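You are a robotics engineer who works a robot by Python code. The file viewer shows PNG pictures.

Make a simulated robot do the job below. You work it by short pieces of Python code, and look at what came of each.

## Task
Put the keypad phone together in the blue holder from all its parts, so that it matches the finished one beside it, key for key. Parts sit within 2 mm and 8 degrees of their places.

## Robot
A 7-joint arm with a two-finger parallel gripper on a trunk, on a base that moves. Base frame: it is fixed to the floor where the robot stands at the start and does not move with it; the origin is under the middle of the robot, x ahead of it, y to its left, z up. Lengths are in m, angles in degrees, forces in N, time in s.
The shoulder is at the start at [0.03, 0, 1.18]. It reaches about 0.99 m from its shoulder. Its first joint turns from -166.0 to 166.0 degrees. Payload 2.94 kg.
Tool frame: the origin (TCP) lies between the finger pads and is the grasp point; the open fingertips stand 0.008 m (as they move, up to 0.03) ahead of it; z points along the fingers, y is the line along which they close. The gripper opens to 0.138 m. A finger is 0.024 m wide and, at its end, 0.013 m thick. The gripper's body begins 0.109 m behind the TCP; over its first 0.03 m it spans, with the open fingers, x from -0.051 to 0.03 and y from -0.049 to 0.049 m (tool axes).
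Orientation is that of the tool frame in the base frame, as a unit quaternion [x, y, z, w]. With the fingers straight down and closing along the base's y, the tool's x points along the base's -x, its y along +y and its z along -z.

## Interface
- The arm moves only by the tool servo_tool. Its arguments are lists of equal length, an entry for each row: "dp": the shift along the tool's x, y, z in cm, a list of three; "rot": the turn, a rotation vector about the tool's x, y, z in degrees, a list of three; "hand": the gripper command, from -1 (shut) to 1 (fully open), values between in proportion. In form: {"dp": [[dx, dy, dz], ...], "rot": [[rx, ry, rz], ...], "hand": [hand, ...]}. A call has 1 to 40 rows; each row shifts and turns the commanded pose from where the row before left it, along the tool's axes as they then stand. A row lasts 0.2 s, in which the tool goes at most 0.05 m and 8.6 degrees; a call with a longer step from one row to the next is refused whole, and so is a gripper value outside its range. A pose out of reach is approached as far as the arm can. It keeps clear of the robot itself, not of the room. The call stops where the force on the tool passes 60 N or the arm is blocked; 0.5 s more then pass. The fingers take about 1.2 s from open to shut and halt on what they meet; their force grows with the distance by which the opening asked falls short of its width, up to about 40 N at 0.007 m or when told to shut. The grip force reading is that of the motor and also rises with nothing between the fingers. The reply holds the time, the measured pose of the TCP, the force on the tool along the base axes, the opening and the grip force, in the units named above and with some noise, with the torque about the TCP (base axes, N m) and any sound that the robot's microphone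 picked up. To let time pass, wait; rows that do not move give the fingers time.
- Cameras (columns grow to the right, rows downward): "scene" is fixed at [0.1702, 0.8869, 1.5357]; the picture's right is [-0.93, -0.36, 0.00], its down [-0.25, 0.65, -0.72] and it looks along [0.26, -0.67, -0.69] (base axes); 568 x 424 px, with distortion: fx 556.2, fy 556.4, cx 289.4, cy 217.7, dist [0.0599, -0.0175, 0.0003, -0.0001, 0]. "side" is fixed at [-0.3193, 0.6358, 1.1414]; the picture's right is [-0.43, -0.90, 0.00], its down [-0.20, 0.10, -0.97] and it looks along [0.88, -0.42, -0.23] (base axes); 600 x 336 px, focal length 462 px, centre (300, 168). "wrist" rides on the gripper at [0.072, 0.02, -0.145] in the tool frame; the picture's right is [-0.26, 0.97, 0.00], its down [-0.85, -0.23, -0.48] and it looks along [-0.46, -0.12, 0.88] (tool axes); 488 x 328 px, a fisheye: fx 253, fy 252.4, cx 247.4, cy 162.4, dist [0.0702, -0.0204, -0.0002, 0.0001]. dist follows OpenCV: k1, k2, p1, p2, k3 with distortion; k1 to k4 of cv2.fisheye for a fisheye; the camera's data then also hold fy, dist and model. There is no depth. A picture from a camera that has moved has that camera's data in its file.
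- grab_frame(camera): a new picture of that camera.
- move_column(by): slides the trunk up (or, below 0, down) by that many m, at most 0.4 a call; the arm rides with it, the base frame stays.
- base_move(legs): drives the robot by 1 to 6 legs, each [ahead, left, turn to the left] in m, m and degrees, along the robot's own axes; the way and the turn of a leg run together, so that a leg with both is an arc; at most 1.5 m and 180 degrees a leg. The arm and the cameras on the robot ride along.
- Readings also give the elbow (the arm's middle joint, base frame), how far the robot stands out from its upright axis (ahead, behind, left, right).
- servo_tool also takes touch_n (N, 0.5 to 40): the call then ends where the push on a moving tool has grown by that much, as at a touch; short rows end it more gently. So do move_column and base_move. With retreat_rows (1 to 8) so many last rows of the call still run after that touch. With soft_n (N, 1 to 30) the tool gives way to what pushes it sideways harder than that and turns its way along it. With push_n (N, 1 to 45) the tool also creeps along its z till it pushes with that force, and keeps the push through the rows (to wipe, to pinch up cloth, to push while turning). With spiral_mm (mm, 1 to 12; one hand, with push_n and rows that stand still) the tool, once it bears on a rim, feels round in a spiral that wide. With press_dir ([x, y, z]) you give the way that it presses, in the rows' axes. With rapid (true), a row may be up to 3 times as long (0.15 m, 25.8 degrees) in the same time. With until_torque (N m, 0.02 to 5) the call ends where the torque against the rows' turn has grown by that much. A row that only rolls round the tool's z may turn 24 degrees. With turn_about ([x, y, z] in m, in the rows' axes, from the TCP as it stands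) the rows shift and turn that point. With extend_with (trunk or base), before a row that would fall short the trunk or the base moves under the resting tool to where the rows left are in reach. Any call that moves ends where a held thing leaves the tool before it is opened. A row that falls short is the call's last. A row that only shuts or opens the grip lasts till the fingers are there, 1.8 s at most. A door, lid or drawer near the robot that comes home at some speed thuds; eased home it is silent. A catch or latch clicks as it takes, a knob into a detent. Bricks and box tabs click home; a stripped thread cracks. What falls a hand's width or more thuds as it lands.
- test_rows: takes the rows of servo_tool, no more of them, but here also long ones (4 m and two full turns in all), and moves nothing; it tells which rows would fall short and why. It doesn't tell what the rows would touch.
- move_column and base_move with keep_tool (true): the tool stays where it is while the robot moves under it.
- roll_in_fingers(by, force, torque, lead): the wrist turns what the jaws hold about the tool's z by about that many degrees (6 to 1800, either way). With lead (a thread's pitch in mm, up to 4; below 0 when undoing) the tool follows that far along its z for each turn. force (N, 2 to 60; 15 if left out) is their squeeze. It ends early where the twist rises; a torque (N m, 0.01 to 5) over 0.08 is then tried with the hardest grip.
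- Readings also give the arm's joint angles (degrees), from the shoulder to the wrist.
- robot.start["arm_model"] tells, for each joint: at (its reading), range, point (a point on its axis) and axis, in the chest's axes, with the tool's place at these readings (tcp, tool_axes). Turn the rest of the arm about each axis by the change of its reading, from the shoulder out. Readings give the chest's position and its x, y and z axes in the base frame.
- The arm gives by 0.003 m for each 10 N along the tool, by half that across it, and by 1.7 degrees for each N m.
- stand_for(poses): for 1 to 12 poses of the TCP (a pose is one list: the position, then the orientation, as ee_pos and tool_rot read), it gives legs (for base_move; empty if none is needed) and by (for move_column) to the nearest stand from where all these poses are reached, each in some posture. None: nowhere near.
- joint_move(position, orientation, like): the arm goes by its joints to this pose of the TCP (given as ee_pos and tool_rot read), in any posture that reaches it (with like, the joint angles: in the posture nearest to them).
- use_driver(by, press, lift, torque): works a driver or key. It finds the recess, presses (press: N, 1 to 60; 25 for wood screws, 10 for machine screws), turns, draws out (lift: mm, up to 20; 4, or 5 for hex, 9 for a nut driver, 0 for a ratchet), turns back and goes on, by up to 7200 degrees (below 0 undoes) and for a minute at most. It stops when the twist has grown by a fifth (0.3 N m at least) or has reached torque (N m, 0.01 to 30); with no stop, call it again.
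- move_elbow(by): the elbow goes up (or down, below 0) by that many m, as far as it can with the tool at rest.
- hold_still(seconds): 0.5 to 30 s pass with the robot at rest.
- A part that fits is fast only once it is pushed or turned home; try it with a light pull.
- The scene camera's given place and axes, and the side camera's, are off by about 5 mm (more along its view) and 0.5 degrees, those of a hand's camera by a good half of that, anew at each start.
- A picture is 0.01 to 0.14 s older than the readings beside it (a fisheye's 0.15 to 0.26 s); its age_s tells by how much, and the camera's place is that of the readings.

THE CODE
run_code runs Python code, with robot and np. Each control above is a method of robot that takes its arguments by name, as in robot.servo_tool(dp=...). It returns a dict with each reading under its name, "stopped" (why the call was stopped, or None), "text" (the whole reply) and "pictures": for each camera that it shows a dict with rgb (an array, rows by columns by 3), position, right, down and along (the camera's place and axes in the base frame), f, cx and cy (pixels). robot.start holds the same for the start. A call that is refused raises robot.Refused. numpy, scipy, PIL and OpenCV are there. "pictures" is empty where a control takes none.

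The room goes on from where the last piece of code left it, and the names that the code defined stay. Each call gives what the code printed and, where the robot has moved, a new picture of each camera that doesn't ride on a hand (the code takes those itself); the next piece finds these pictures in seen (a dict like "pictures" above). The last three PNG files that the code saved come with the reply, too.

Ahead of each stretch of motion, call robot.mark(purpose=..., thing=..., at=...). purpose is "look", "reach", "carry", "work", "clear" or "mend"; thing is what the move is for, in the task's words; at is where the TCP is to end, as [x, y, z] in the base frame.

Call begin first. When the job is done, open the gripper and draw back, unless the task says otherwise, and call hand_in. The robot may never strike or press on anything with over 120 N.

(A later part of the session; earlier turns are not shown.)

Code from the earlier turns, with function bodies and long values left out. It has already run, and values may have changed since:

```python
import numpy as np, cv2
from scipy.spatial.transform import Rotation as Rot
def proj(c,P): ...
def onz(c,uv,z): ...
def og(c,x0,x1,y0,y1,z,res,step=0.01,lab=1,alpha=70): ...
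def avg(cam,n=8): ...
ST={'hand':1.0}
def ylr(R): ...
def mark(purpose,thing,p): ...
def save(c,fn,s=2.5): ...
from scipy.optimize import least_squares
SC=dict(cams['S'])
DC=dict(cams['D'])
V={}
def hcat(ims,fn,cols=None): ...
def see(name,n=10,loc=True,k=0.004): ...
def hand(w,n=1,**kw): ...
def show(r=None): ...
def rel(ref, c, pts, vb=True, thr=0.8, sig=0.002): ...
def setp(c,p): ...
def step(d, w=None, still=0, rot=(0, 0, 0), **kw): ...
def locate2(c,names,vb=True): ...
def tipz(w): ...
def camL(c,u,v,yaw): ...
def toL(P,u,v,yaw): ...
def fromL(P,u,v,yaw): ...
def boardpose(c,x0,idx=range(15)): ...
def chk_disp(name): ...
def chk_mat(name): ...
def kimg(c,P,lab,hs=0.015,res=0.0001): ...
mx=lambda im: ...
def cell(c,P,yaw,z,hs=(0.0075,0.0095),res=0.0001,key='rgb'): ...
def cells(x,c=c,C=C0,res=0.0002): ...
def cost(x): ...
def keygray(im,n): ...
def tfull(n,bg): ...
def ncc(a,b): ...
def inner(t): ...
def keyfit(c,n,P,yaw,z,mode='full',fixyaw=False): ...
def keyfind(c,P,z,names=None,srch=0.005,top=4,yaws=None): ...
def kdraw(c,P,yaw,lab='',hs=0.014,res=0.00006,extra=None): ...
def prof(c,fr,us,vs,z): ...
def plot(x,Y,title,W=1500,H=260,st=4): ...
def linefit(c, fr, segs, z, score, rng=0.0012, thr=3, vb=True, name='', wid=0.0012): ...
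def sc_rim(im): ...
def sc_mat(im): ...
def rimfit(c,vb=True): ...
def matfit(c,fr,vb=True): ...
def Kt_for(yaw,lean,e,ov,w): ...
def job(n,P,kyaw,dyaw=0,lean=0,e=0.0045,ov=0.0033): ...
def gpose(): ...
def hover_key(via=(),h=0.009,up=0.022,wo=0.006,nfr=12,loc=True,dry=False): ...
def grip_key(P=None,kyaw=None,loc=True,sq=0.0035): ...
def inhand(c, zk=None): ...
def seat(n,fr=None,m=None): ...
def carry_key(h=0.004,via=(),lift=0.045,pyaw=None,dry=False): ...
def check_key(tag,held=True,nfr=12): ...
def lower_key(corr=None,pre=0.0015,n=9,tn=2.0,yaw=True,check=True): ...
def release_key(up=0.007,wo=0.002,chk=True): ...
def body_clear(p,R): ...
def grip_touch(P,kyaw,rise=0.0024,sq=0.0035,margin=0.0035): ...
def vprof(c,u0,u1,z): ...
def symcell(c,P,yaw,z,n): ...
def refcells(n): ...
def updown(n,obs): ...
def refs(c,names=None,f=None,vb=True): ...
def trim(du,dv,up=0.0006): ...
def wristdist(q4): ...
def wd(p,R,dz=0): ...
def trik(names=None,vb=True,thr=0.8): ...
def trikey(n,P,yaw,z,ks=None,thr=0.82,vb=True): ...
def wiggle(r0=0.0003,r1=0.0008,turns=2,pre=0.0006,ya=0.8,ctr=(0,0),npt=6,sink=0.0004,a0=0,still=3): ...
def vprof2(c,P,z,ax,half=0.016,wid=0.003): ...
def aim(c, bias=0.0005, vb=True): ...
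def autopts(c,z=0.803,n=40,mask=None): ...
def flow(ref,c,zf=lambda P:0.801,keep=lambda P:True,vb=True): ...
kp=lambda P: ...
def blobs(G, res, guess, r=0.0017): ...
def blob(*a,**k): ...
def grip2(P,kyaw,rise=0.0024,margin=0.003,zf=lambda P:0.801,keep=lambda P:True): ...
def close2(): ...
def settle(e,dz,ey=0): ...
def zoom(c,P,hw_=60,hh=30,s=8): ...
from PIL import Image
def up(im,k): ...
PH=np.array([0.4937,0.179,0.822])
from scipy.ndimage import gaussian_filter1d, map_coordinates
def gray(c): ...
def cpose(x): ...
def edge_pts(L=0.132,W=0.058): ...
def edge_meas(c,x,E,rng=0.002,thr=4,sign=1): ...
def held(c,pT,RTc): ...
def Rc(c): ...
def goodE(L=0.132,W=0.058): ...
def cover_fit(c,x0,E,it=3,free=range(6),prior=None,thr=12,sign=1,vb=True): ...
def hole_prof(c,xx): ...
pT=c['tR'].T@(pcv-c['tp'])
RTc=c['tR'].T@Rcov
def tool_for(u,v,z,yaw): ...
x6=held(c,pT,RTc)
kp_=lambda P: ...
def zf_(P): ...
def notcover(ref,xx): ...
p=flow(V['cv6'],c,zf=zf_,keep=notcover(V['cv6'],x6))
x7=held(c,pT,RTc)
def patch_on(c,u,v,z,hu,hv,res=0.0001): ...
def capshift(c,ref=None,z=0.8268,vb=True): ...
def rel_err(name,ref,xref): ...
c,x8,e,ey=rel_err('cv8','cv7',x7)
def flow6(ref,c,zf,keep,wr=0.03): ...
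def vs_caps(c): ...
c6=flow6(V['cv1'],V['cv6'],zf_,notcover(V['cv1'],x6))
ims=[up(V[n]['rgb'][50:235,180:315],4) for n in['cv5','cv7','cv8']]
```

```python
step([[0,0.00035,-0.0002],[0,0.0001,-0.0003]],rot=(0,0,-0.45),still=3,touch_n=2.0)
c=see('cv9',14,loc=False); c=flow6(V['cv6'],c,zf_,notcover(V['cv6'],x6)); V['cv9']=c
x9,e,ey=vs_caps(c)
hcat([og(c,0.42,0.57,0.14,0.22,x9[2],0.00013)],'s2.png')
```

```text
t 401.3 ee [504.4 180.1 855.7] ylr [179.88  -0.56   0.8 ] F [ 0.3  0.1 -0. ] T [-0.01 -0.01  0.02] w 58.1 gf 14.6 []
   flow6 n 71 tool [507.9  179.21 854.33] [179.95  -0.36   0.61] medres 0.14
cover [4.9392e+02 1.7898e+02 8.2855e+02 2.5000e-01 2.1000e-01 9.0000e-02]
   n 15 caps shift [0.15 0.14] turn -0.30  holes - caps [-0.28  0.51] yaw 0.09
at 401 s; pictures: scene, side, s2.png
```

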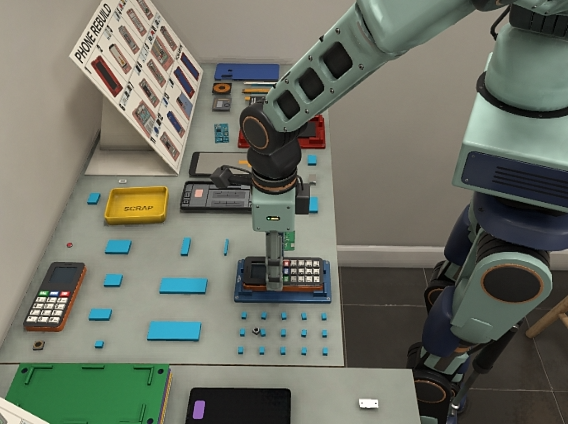

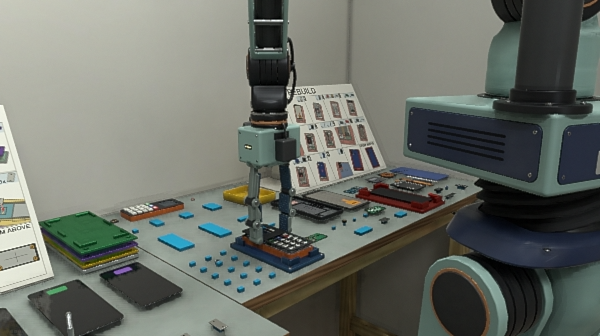

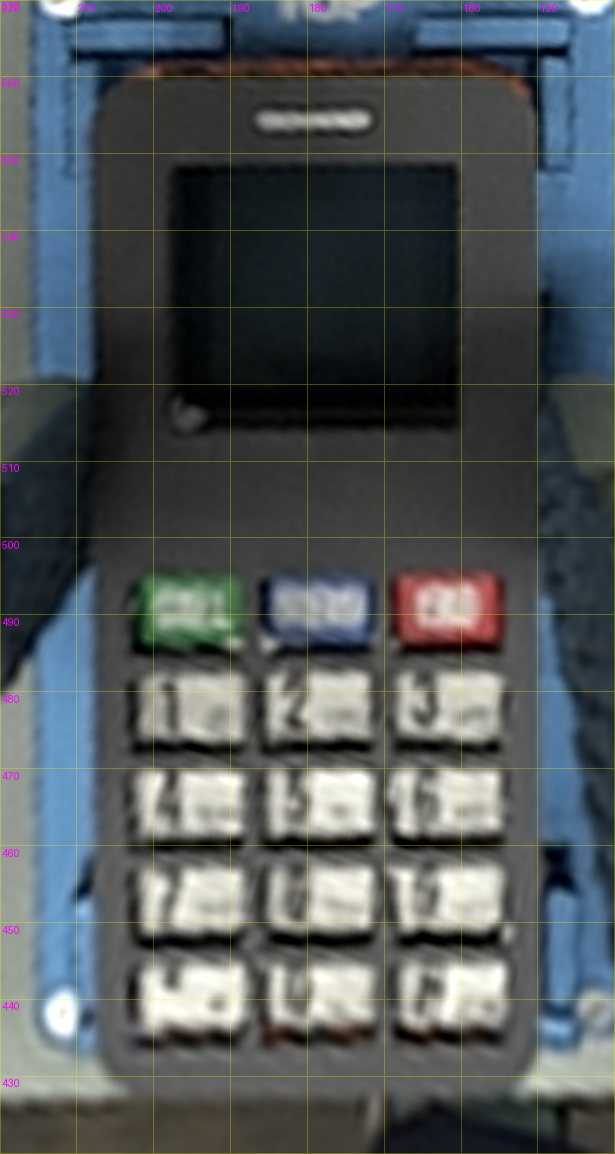

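```python
step([[0.0001,-0.0003,-0.0005],[0,0,-0.0007],[0,0,-0.0008],[0,0,-0.0008],[0,0,-0.0008]],still=3,touch_n=2.5)
print(ST['r']['stopped'])
c=see('cv10',14,loc=False); c=flow6(V['cv6'],c,zf_,notcover(V['cv6'],x6)); V['cv10']=c
x10,e,ey=vs_caps(c)
hcat([og(c,0.42,0.57,0.14,0.22,x10[2],0.00013)],'s2.png')
ims=[up(V[n]['rgb'][50:235,180:315],4) for n in['cv9','cv10']]
Image.fromarray(np.hstack(ims)).save('s1.png')
```

```text
t 403.1 ee [503.6 181.2 852.1] ylr [179.88  -0.56   0.8 ] F [-0.  -0.   0.5] T [-0.01  0.04  0.01] w 58.1 gf 14.8 []
None
   flow6 n 70 tool [507.9  179.14 851.02] [179.95  -0.29   0.57] medres 0.16
cover [4.9389e+02 1.7893e+02 8.2525e+02 2.5000e-01 2.8000e-01 1.4000e-01]
   n 15 caps shift [0.29 0.11] turn -0.25  holes - caps [-0.45  0.5 ] yaw 0.04
at 403 s; pictures: scene, side, s2.png, s1.png
```

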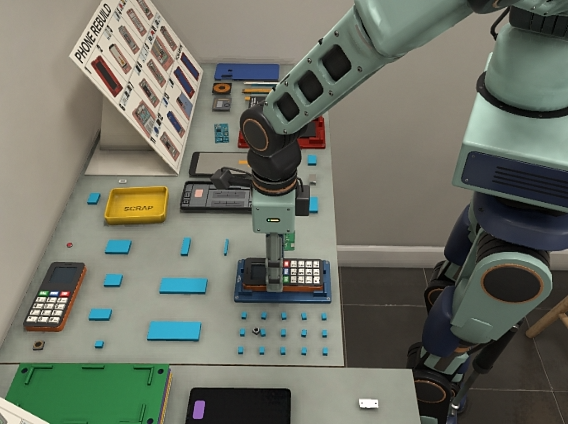

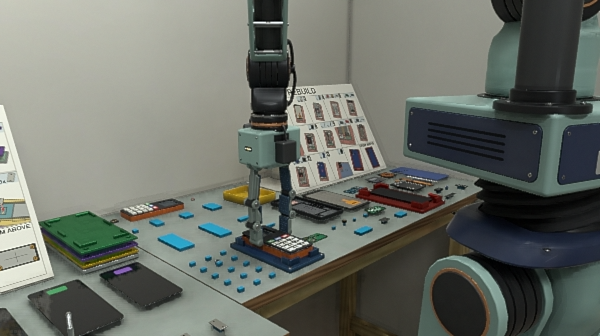

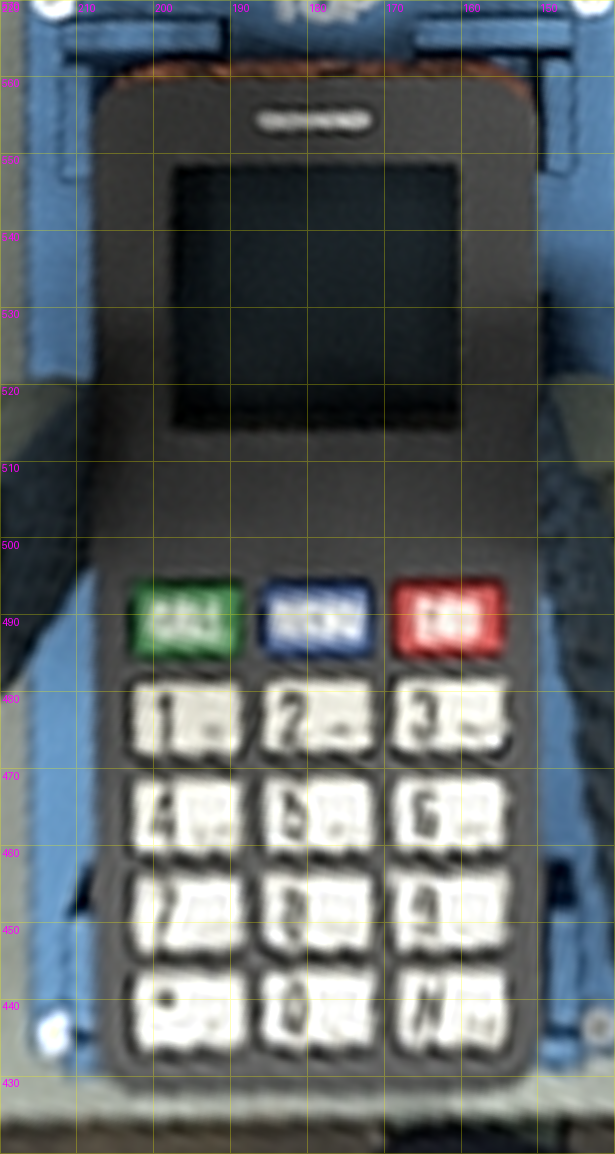

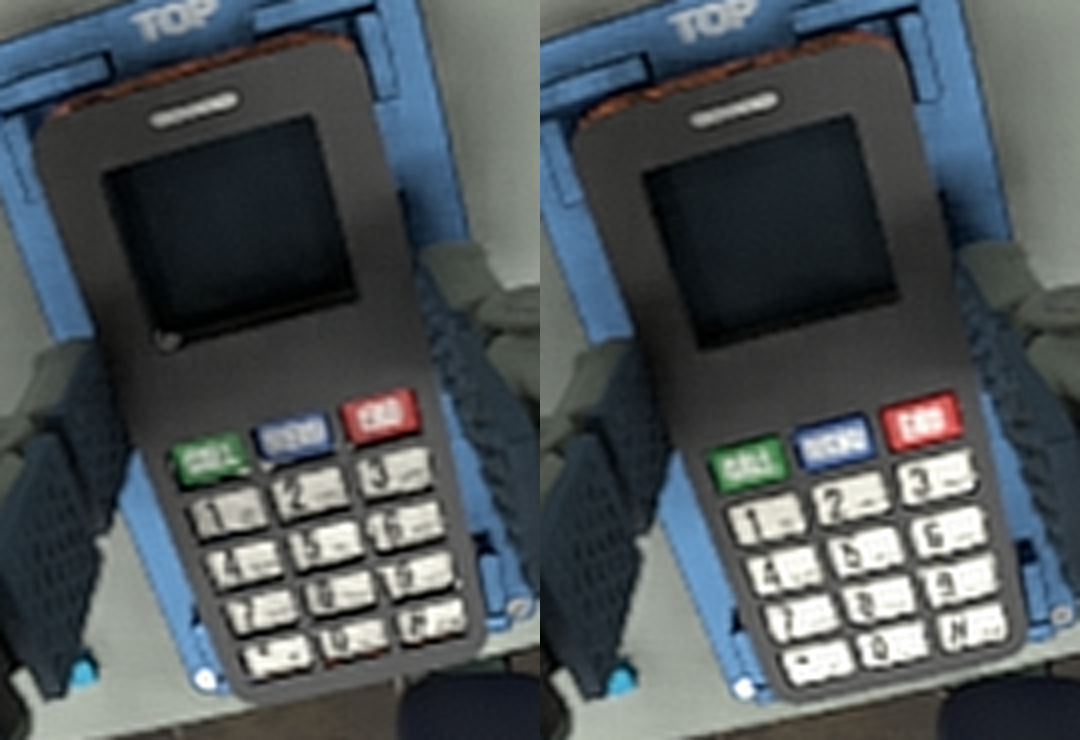

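```python
step([[0.0004,-0.0002,-0.0004],[0.0002,-0.0001,-0.0006],[0,0,-0.0006],[0,0,-0.0006],[0,0,-0.0006],[0,0,-0.0006]],still=3,touch_n=4)
print(ST['r']['stopped'])
c=see('cv11',14,loc=False); c=flow6(V['cv6'],c,zf_,notcover(V['cv6'],x6)); V['cv11']=c
x11,e,ey=vs_caps(c)
hcat([og(c,0.42,0.57,0.14,0.22,x11[2],0.00013)],'s2.png')
ims=[up(V[n]['rgb'][50:235,180:315],4) for n in['cv10','cv11']]
Image.fromarray(np.hstack(ims)).save('s1.png')
sc=dict(SC,rgb=avg('scene',10)['rgb']); dc=dict(DC,rgb=avg('side',10)['rgb'])
hcat([zoom(sc,PH,55,28,10),zoom(dc,PH,55,28,10)],'s3.png',cols=1)
```

```text
t 404.2 ee [505.8 181.  852.8] ylr [179.88  -0.56   0.8 ] F [ 0.2 -0.2  1. ] T [-0.01 -0.01  0.02] w 58.1 gf 14.7 ['stopped in row 3: the force on the tool changed by as much as was asked; the commanded pose now lies on the ro']
stopped in row 3: the force on the tool changed by as much as was asked; the commanded pose now lies on the row's line, as far along as the tool got
   flow6 n 70 tool [508.73 179.3  851.8 ] [179.93  -0.34   0.56] medres 0.13
cover [4.9474e+02 1.7910e+02 8.2602e+02 2.3000e-01 2.3000e-01 1.4000e-01]
   n 15 caps shift [0.93 0.25] turn -0.39  holes - caps [-0.24  0.53] yaw 0.16
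at 404 s; pictures: scene, side, s2.png, s1.png, s3.png
```

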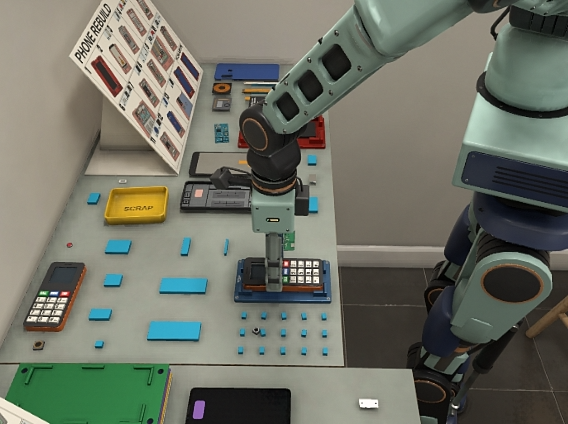

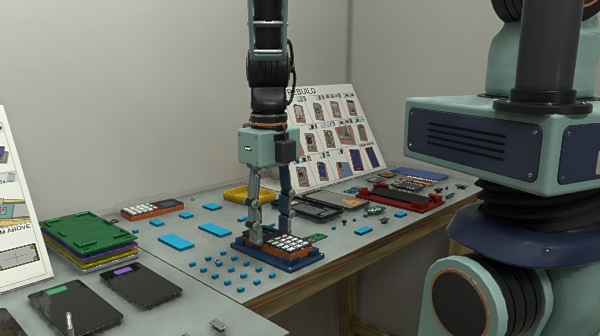

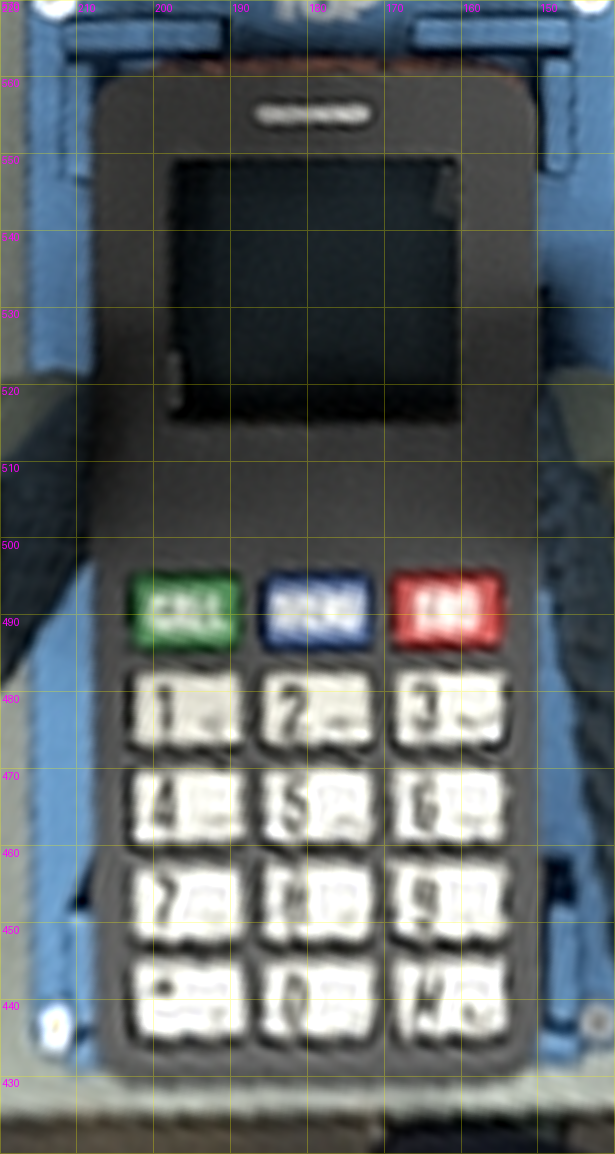

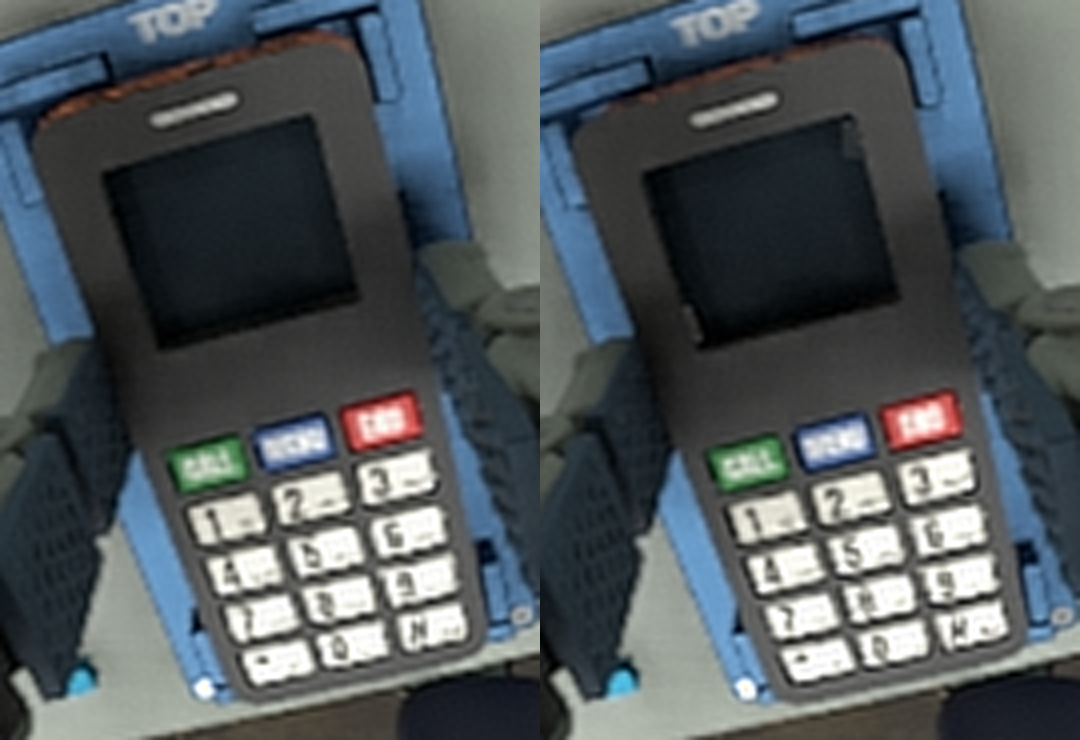

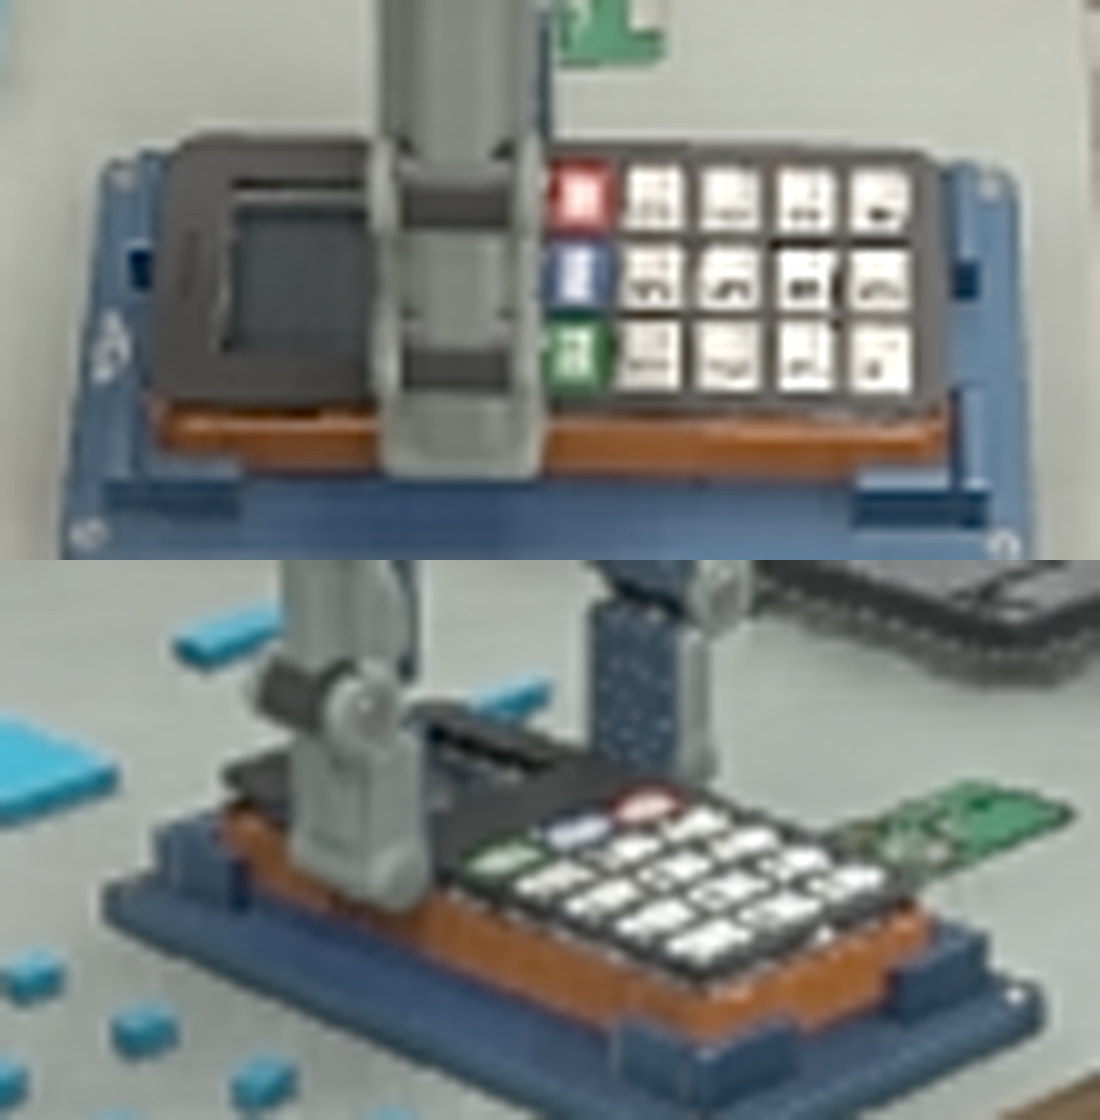

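```python
step([[0,-0.0005,0.0001],[0,-0.0002,-0.0003]]+[[0,0,-0.0007]]*5,still=3,touch_n=6)
print(ST['r']['stopped'])
c=see('cv12',14,loc=False); c=flow6(V['cv6'],c,zf_,notcover(V['cv6'],x6)); V['cv12']=c
x12,e,ey=vs_caps(c)
ims=[up(V[n]['rgb'][50:235,180:315],4) for n in['cv11','cv12']]
Image.fromarray(np.hstack(ims)).save('s1.png')
sc=dict(SC,rgb=avg('scene',10)['rgb']); dc=dict(DC,rgb=avg('side',10)['rgb'])
hcat([zoom(sc,PH,55,28,10),zoom(dc,PH,55,28,10)],'s3.png',cols=1)
```

```text
t 406.5 ee [504.8 179.9 852.3] ylr [179.99  -0.52   0.33] F [0.2 0.2 7.1] T [0.08 0.   0.  ] w 58.1 gf 15.0 ['stopped in row 9: the force on the tool changed by as much as was asked; the commanded pose now lies on the ro']
stopped in row 9: the force on the tool changed by as much as was asked; the commanded pose now lies on the row's line, as far along as the tool got
   flow6 n 68 tool [508.49 178.86 851.03] [179.97  -0.32   0.23] medres 0.16
cover [4.9449e+02 1.7880e+02 8.2525e+02 2.8000e-01 2.5000e-01 4.7000e-01]
   n 15 caps shift [ 1.06 -0.09] turn -0.44  holes - caps [-0.62  0.55] yaw 0.25
at 406 s; pictures: scene, side, s1.png, s3.png
```

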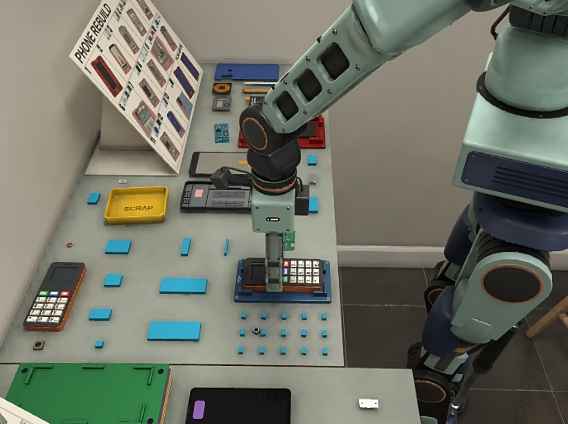

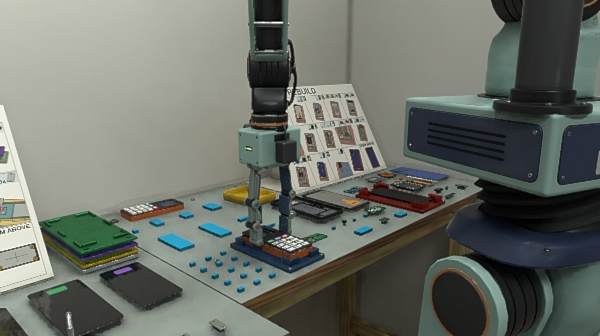

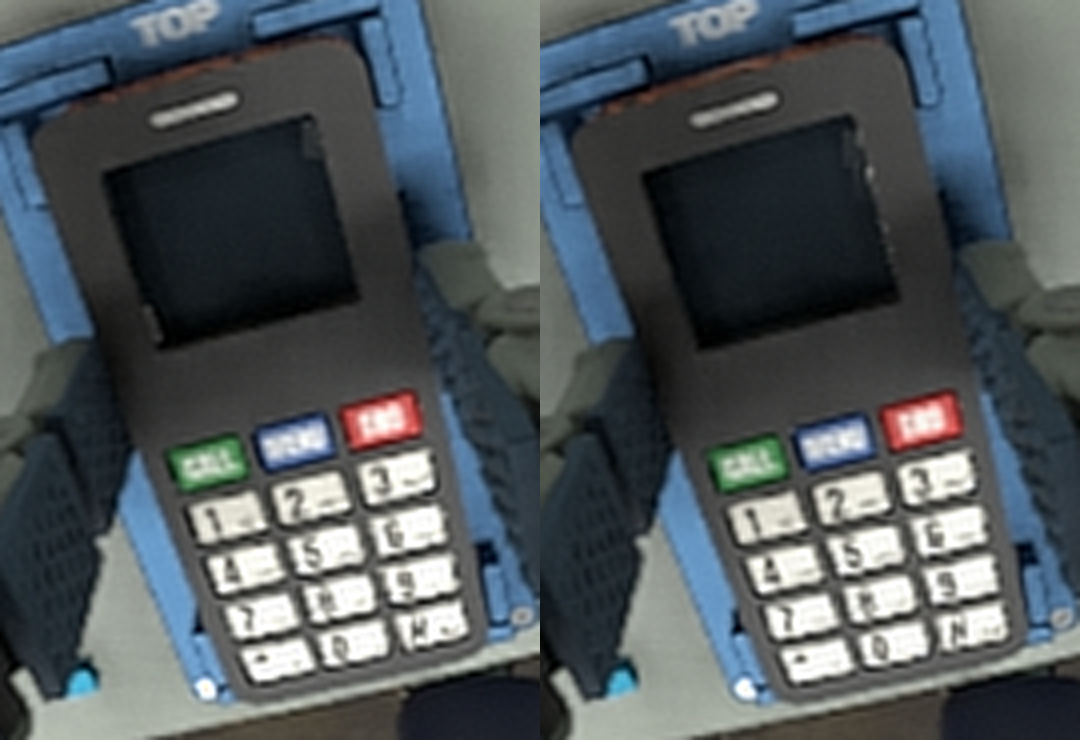

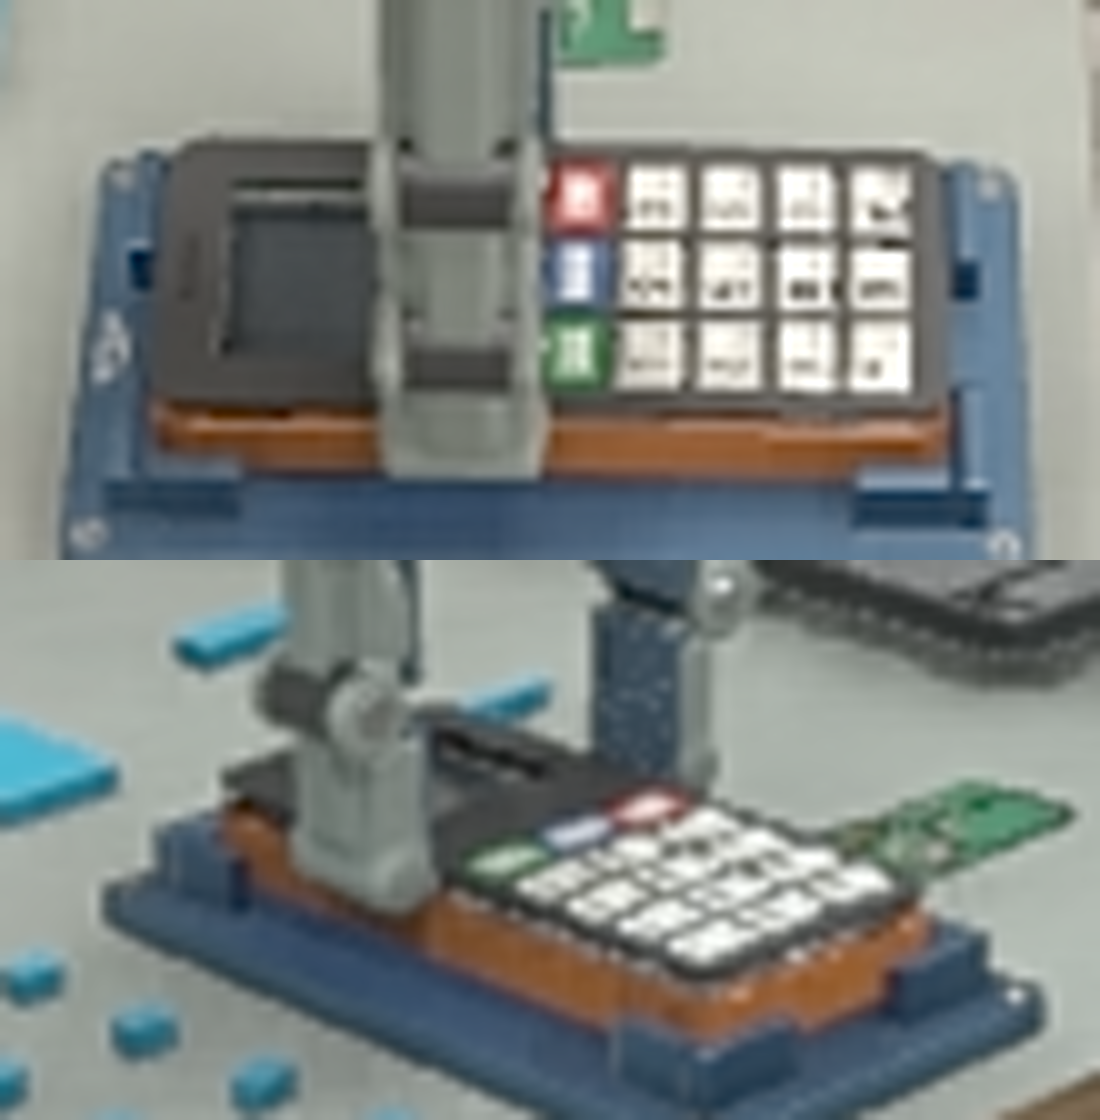

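```python
mark('clear','front cover',ST['p']+[0,0,0.011])
step([[0,0,0.0012]])
hand(0.063,n=2)
step([[0,0,0.004],[0,0,0.006]],still=3)
c=see('cv13',14,loc=False); c=flow6(V['cv6'],c,zf_,notcover(V['cv6'],x6)); V['cv13']=c
o=capshift(c)
save(c,'s1.png')
hcat([og(c,0.42,0.57,0.14,0.22,0.8232,0.00013)],'s2.png')
sc=dict(SC,rgb=avg('scene',10)['rgb']); dc=dict(DC,rgb=avg('side',10)['rgb'])
hcat([zoom(sc,PH,55,28,10),zoom(dc,PH,55,28,10)],'s3.png',cols=1)
```

```text
t 407.0 ee [506.4 180.2 855. ] ylr [179.88  -0.64   0.35] F [0.8 0.  0.1] T [ 0.02  0.02 -0.05] w 58.1 gf 15.2 []
t 407.7 ee [506.5 180.2 854.8] ylr [179.88  -0.5    0.44] F [ 0.1 -0.1 -0. ] T [-0.01  0.    0.  ] w 63.4 gf 0.1 []
t 408.8 ee [505.3 180.4 865.4] ylr [179.88  -0.5    0.44] F [0.  0.  0.1] T [-0.02 -0.02 -0.02] w 63.4 gf 0.0 []
   flow6 n 71 tool [508.27 178.73 863.43] [179.96  -0.57   0.4 ] medres 0.07
[[ 0.9   0.    0.96  0.9  -0.2   0.95  0.9  -0.2   0.97]
 [ 1.2   0.1   0.99  0.7  -0.4   0.99  0.6  -0.1   0.96]
 [ 1.4   0.    0.97  0.8  -0.2   0.97  1.   -0.2   0.98]
 [ 1.8  -0.2   0.96  1.3  -0.2   0.99  1.4  -0.2   0.99]
 [ 1.2   0.1   0.98  1.3  -0.1   0.97  0.9   0.4   0.97]]
at 409 s; pictures: scene, side, s1.png, s2.png, s3.png
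```

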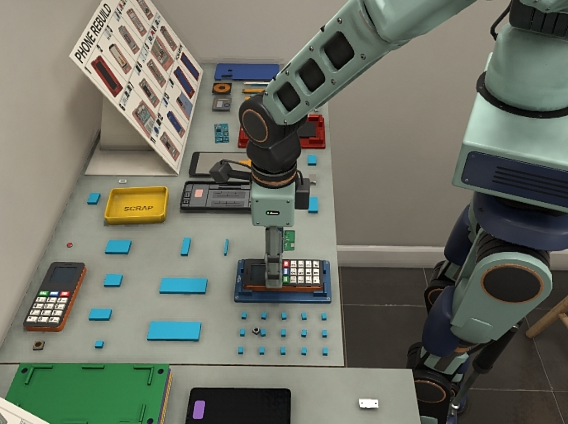

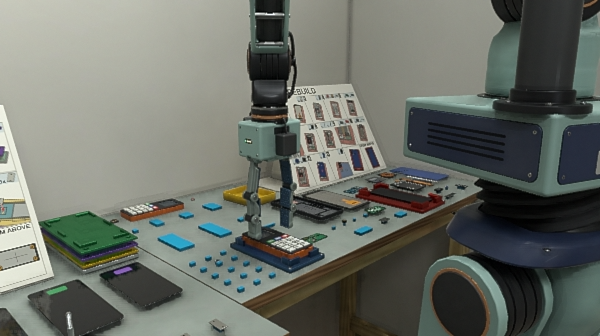

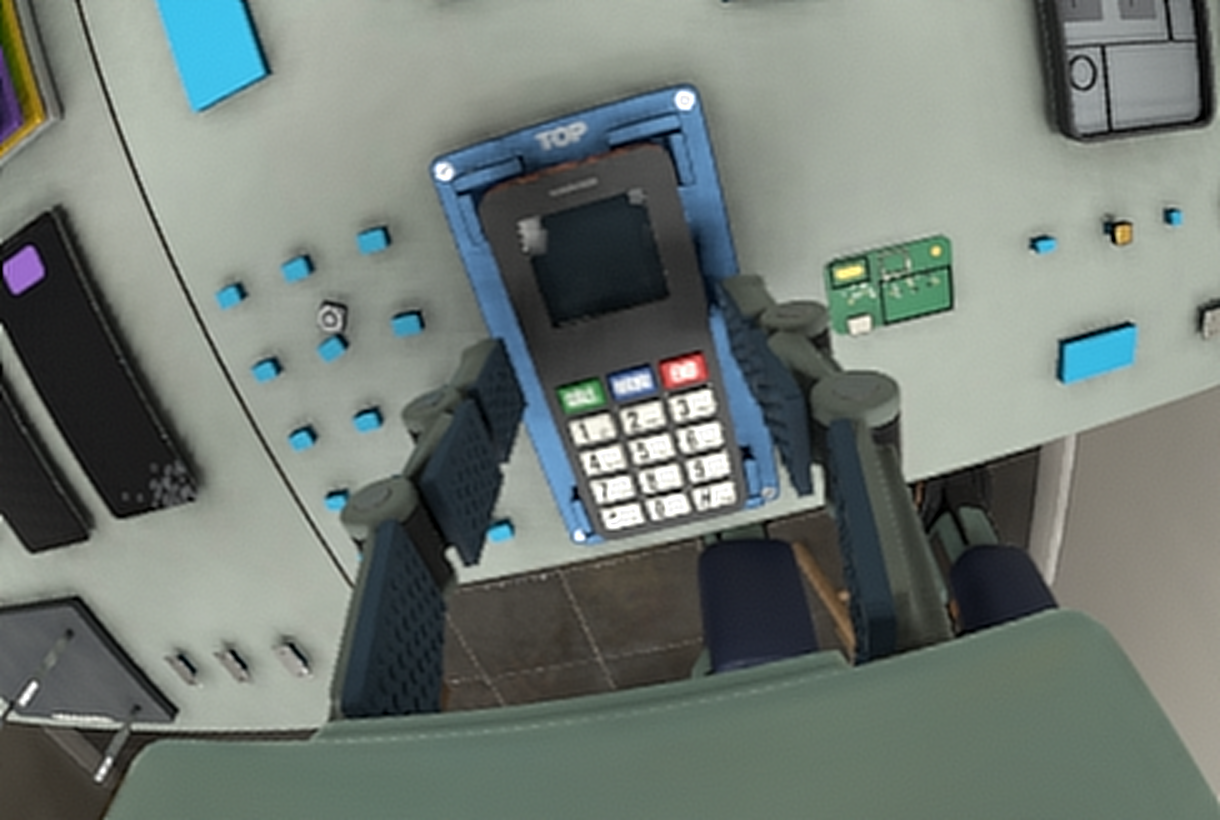

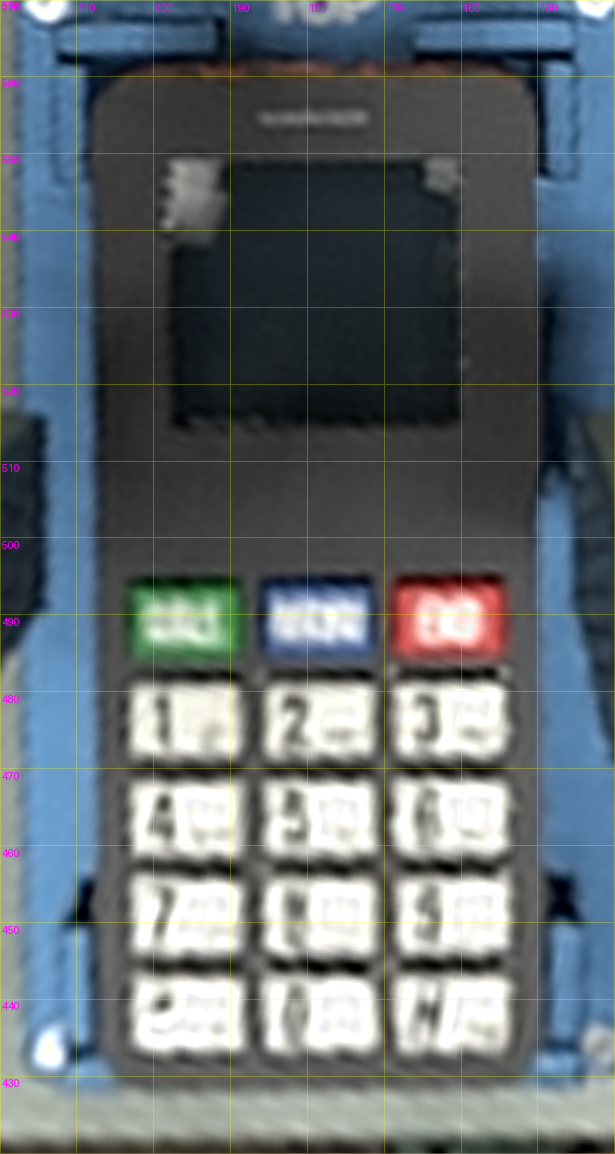

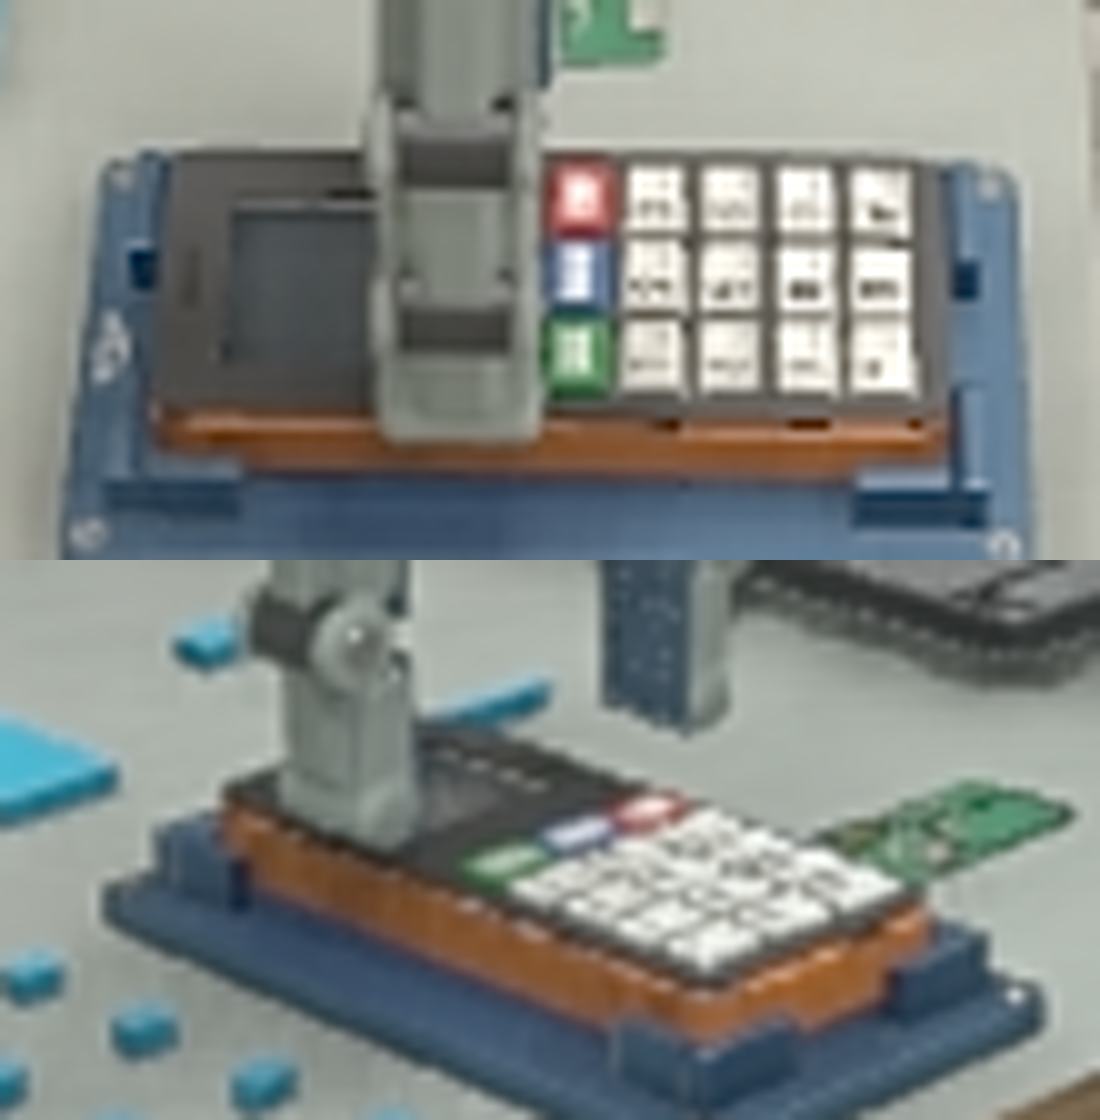

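```python
c=V['cv13']; xs=np.array([0.4946,0.1787,0.8232,0.45,0,0])
M=edge_meas(c,xs,edge_pts(),rng=0.0018)
for l in 'LRNF':
    m=[q for q in M if q[0]==l]
    print(l,[(int(round((q[1][0] if l in'LR' else q[1][1])*1000)),float(round(q[3]*1000,2)),int(q[4])) for q in m][::2])
hcat([og(c,0.42,0.57,0.14,0.22,0.8268,0.00013),og(V['cv1'],0.42,0.57,0.14,0.22,0.8268,0.00013)],'s2.png')
```

```text
L [(-56, 1.24, 46), (-52, 1.25, 48), (-48, 1.26, 43), (-40, 1.61, 25), (-36, 0.05, 32), (-32, -0.01, 31), (-28, -0.02, 31), (-24, -0.01, 35), (-20, -0.11, 38), (-16, 0.04, 38), (-12, 0.1, 37), (-8, -0.04, 35), (-4, 0.06, 32), (0, -0.0, 32), (4, 0.04, 36), (8, -0.04, 37), (12, -0.06, 40), (16, 0.06, 43), (20, -0.14, 49), (24, -0.02, 46), (28, -0.08, 44), (32, 0.14, 39), (36, 0.05, 37), (40, 0.18, 35), (44, 0.03, 35), (48, 0.26, 29), (52, 0.65, 28), (56, 1.16, 47)]
R [(-56, 1.17, 41), (-52, 1.1, 40), (-48, 1.21, 45), (-38, 1.47, 6), (-34, -0.38, 15), (-30, 0.18, 11), (-26, -0.07, 16), (-22, -0.27, 18), (-18, 0.33, 14), (-14, -0.2, 20), (-10, -0.15, 21), (-6, -0.13, 26), (-2, -0.29, 29), (2, -0.18, 30), (6, -0.23, 40), (10, -0.05, 28), (14, 1.07, 13), (26, 1.42, 14), (30, 1.53, 14), (42, -0.37, 16), (46, 0.0, 16), (50, -0.3, 26), (54, 1.29, 58)]
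N [(-20, 0.47, 37), (-16, 0.51, 31), (-12, 0.56, 29), (-8, 0.3, 39), (-4, 0.46, 45), (0, 0.51, 36), (4, 0.39, 32), (8, 0.53, 34), (12, 0.58, 36), (16, 0.61, 33), (20, 0.5, 29)]
F [(-10, 1.23, 6), (-6, -1.08, 5), (-2, -0.91, 6), (2, -0.19, 13), (6, -0.22, 5), (12, -0.74, 12)]
at 409 s; pictures: s2.png
```

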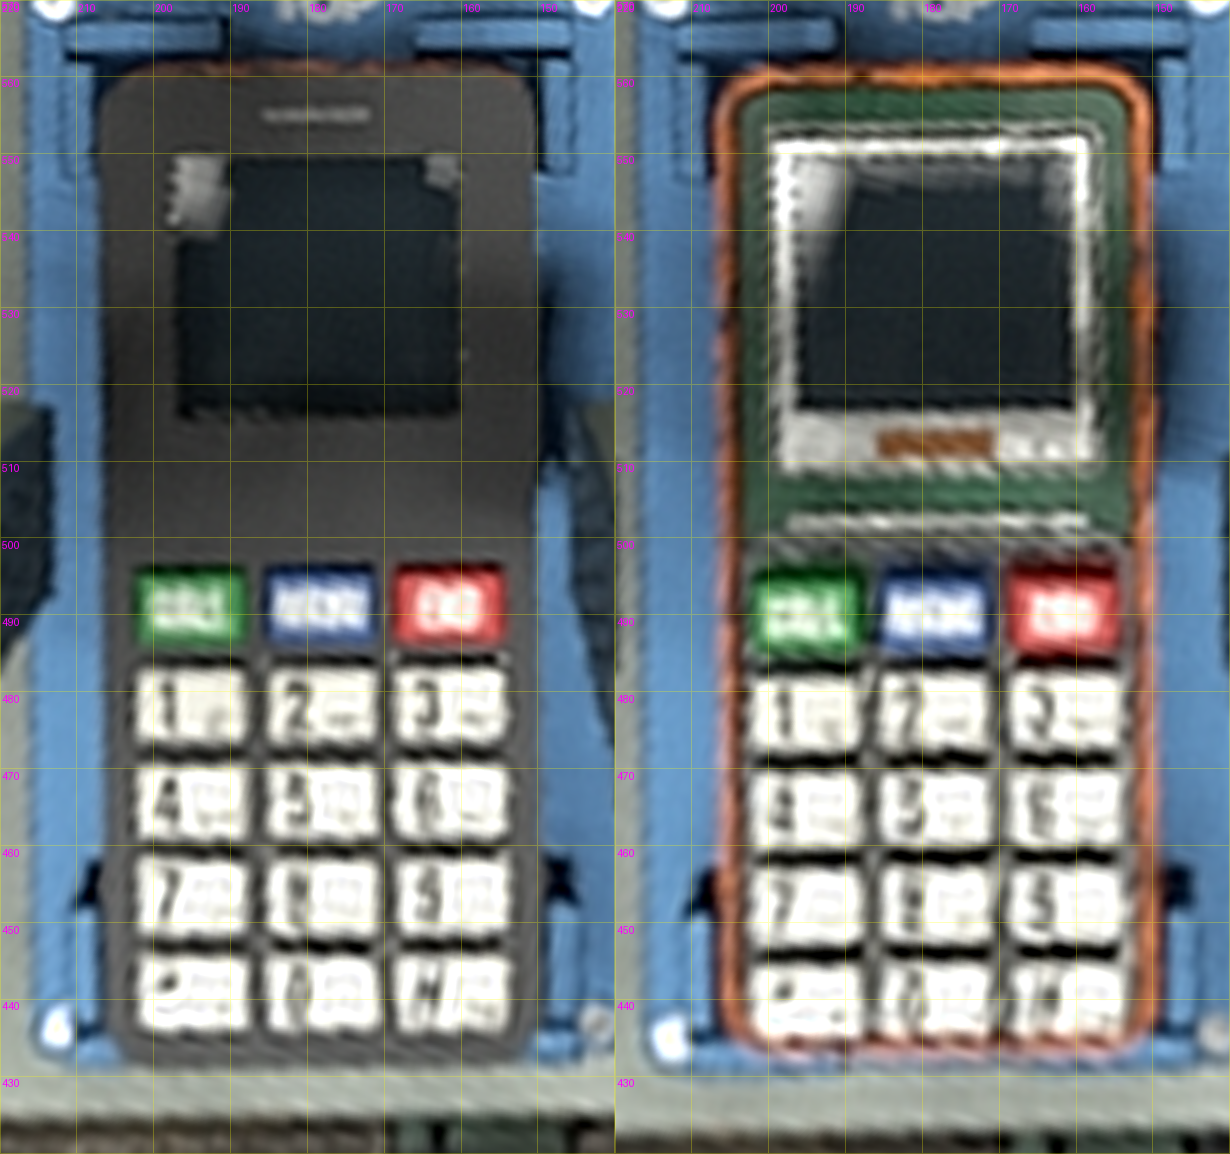

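```python
mark('work','front cover',np.array([0.511,0.1788,0.8535]))
step([[0.0015,0,-0.001],[0.0013,0,-0.002],[0,0,-0.002]],w=0.034,rot=(0,0,0))
r=step([[0,0,-0.0015]]*2+[[0,0,-0.001]]*9,still=2,touch_n=14)
print(r['text'])
c=see('cv14',10,loc=False); c=flow6(V['cv6'],c,zf_,notcover(V['cv6'],x6)); V['cv14']=c
print('tips',(c['tp'][2]-tipz(0.034))*1000)
save(c,'s1.png')
```

```text
t 409.8 ee [509.4 179.3 859.2] ylr [179.88  -0.5    0.44] F [-0.6 -0.3  0.5] T [ 0.02 -0.02  0.03] w 34.0 gf 0.0 []
t 412.4 ee [509.2 180.1 855.8] ylr [179.88  -0.5    0.44] F [-0.3  0.4  0.9] T [0.03 0.02 0.01] w 34.0 gf 0.0 ['heard: snap', 'stopped in row 10: the force on the tool changed by as much as was asked; the commanded pose now lies on the r']
t: 412.4
ee_pos: [0.4145, 0.3463, 0.8558]
tool_rot: [0.984, 0.176, 0.005, 0.003]
wrist_force: [-0.4, 0.3, 0.9]
wrist_torque: [0.02, 0.03, 0.01]
grip_width: 0.034
gripper_force: 0.0
joint angles: [-80.2, 60.3, -45.7, 119.0, 77.5, 38.9, 139.0]
elbow: [0.1856, 0.396, 1.3918]
joints allow a turn about the tool's z of: [30.0, -360.0]
trunk travel left (down, up): [-0.456, -0.002]
robot x, y, heading: [0.0762, 0.082, -0.0]
stands out: [0.434, 0.283, 0.385, 0.283]
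chest position: [0.0747, 0.0815, 1.2352]
chest axes: [[1.0, -0.001, 0.0], [0.001, 1.0, 0.0], [0.0, 0.0, 1.0]]
heard: snap
stopped in row 10: the force on the tool changed by as much as was asked; the commanded pose now lies on the row's line, as far along as the tool got
   flow6 n 71 tool [512.13 179.13 854.25] [179.96  -0.3    0.33] medres 0.12
tips 823.4461257594215
at 412 s; pictures: scene, side, s1.png
```

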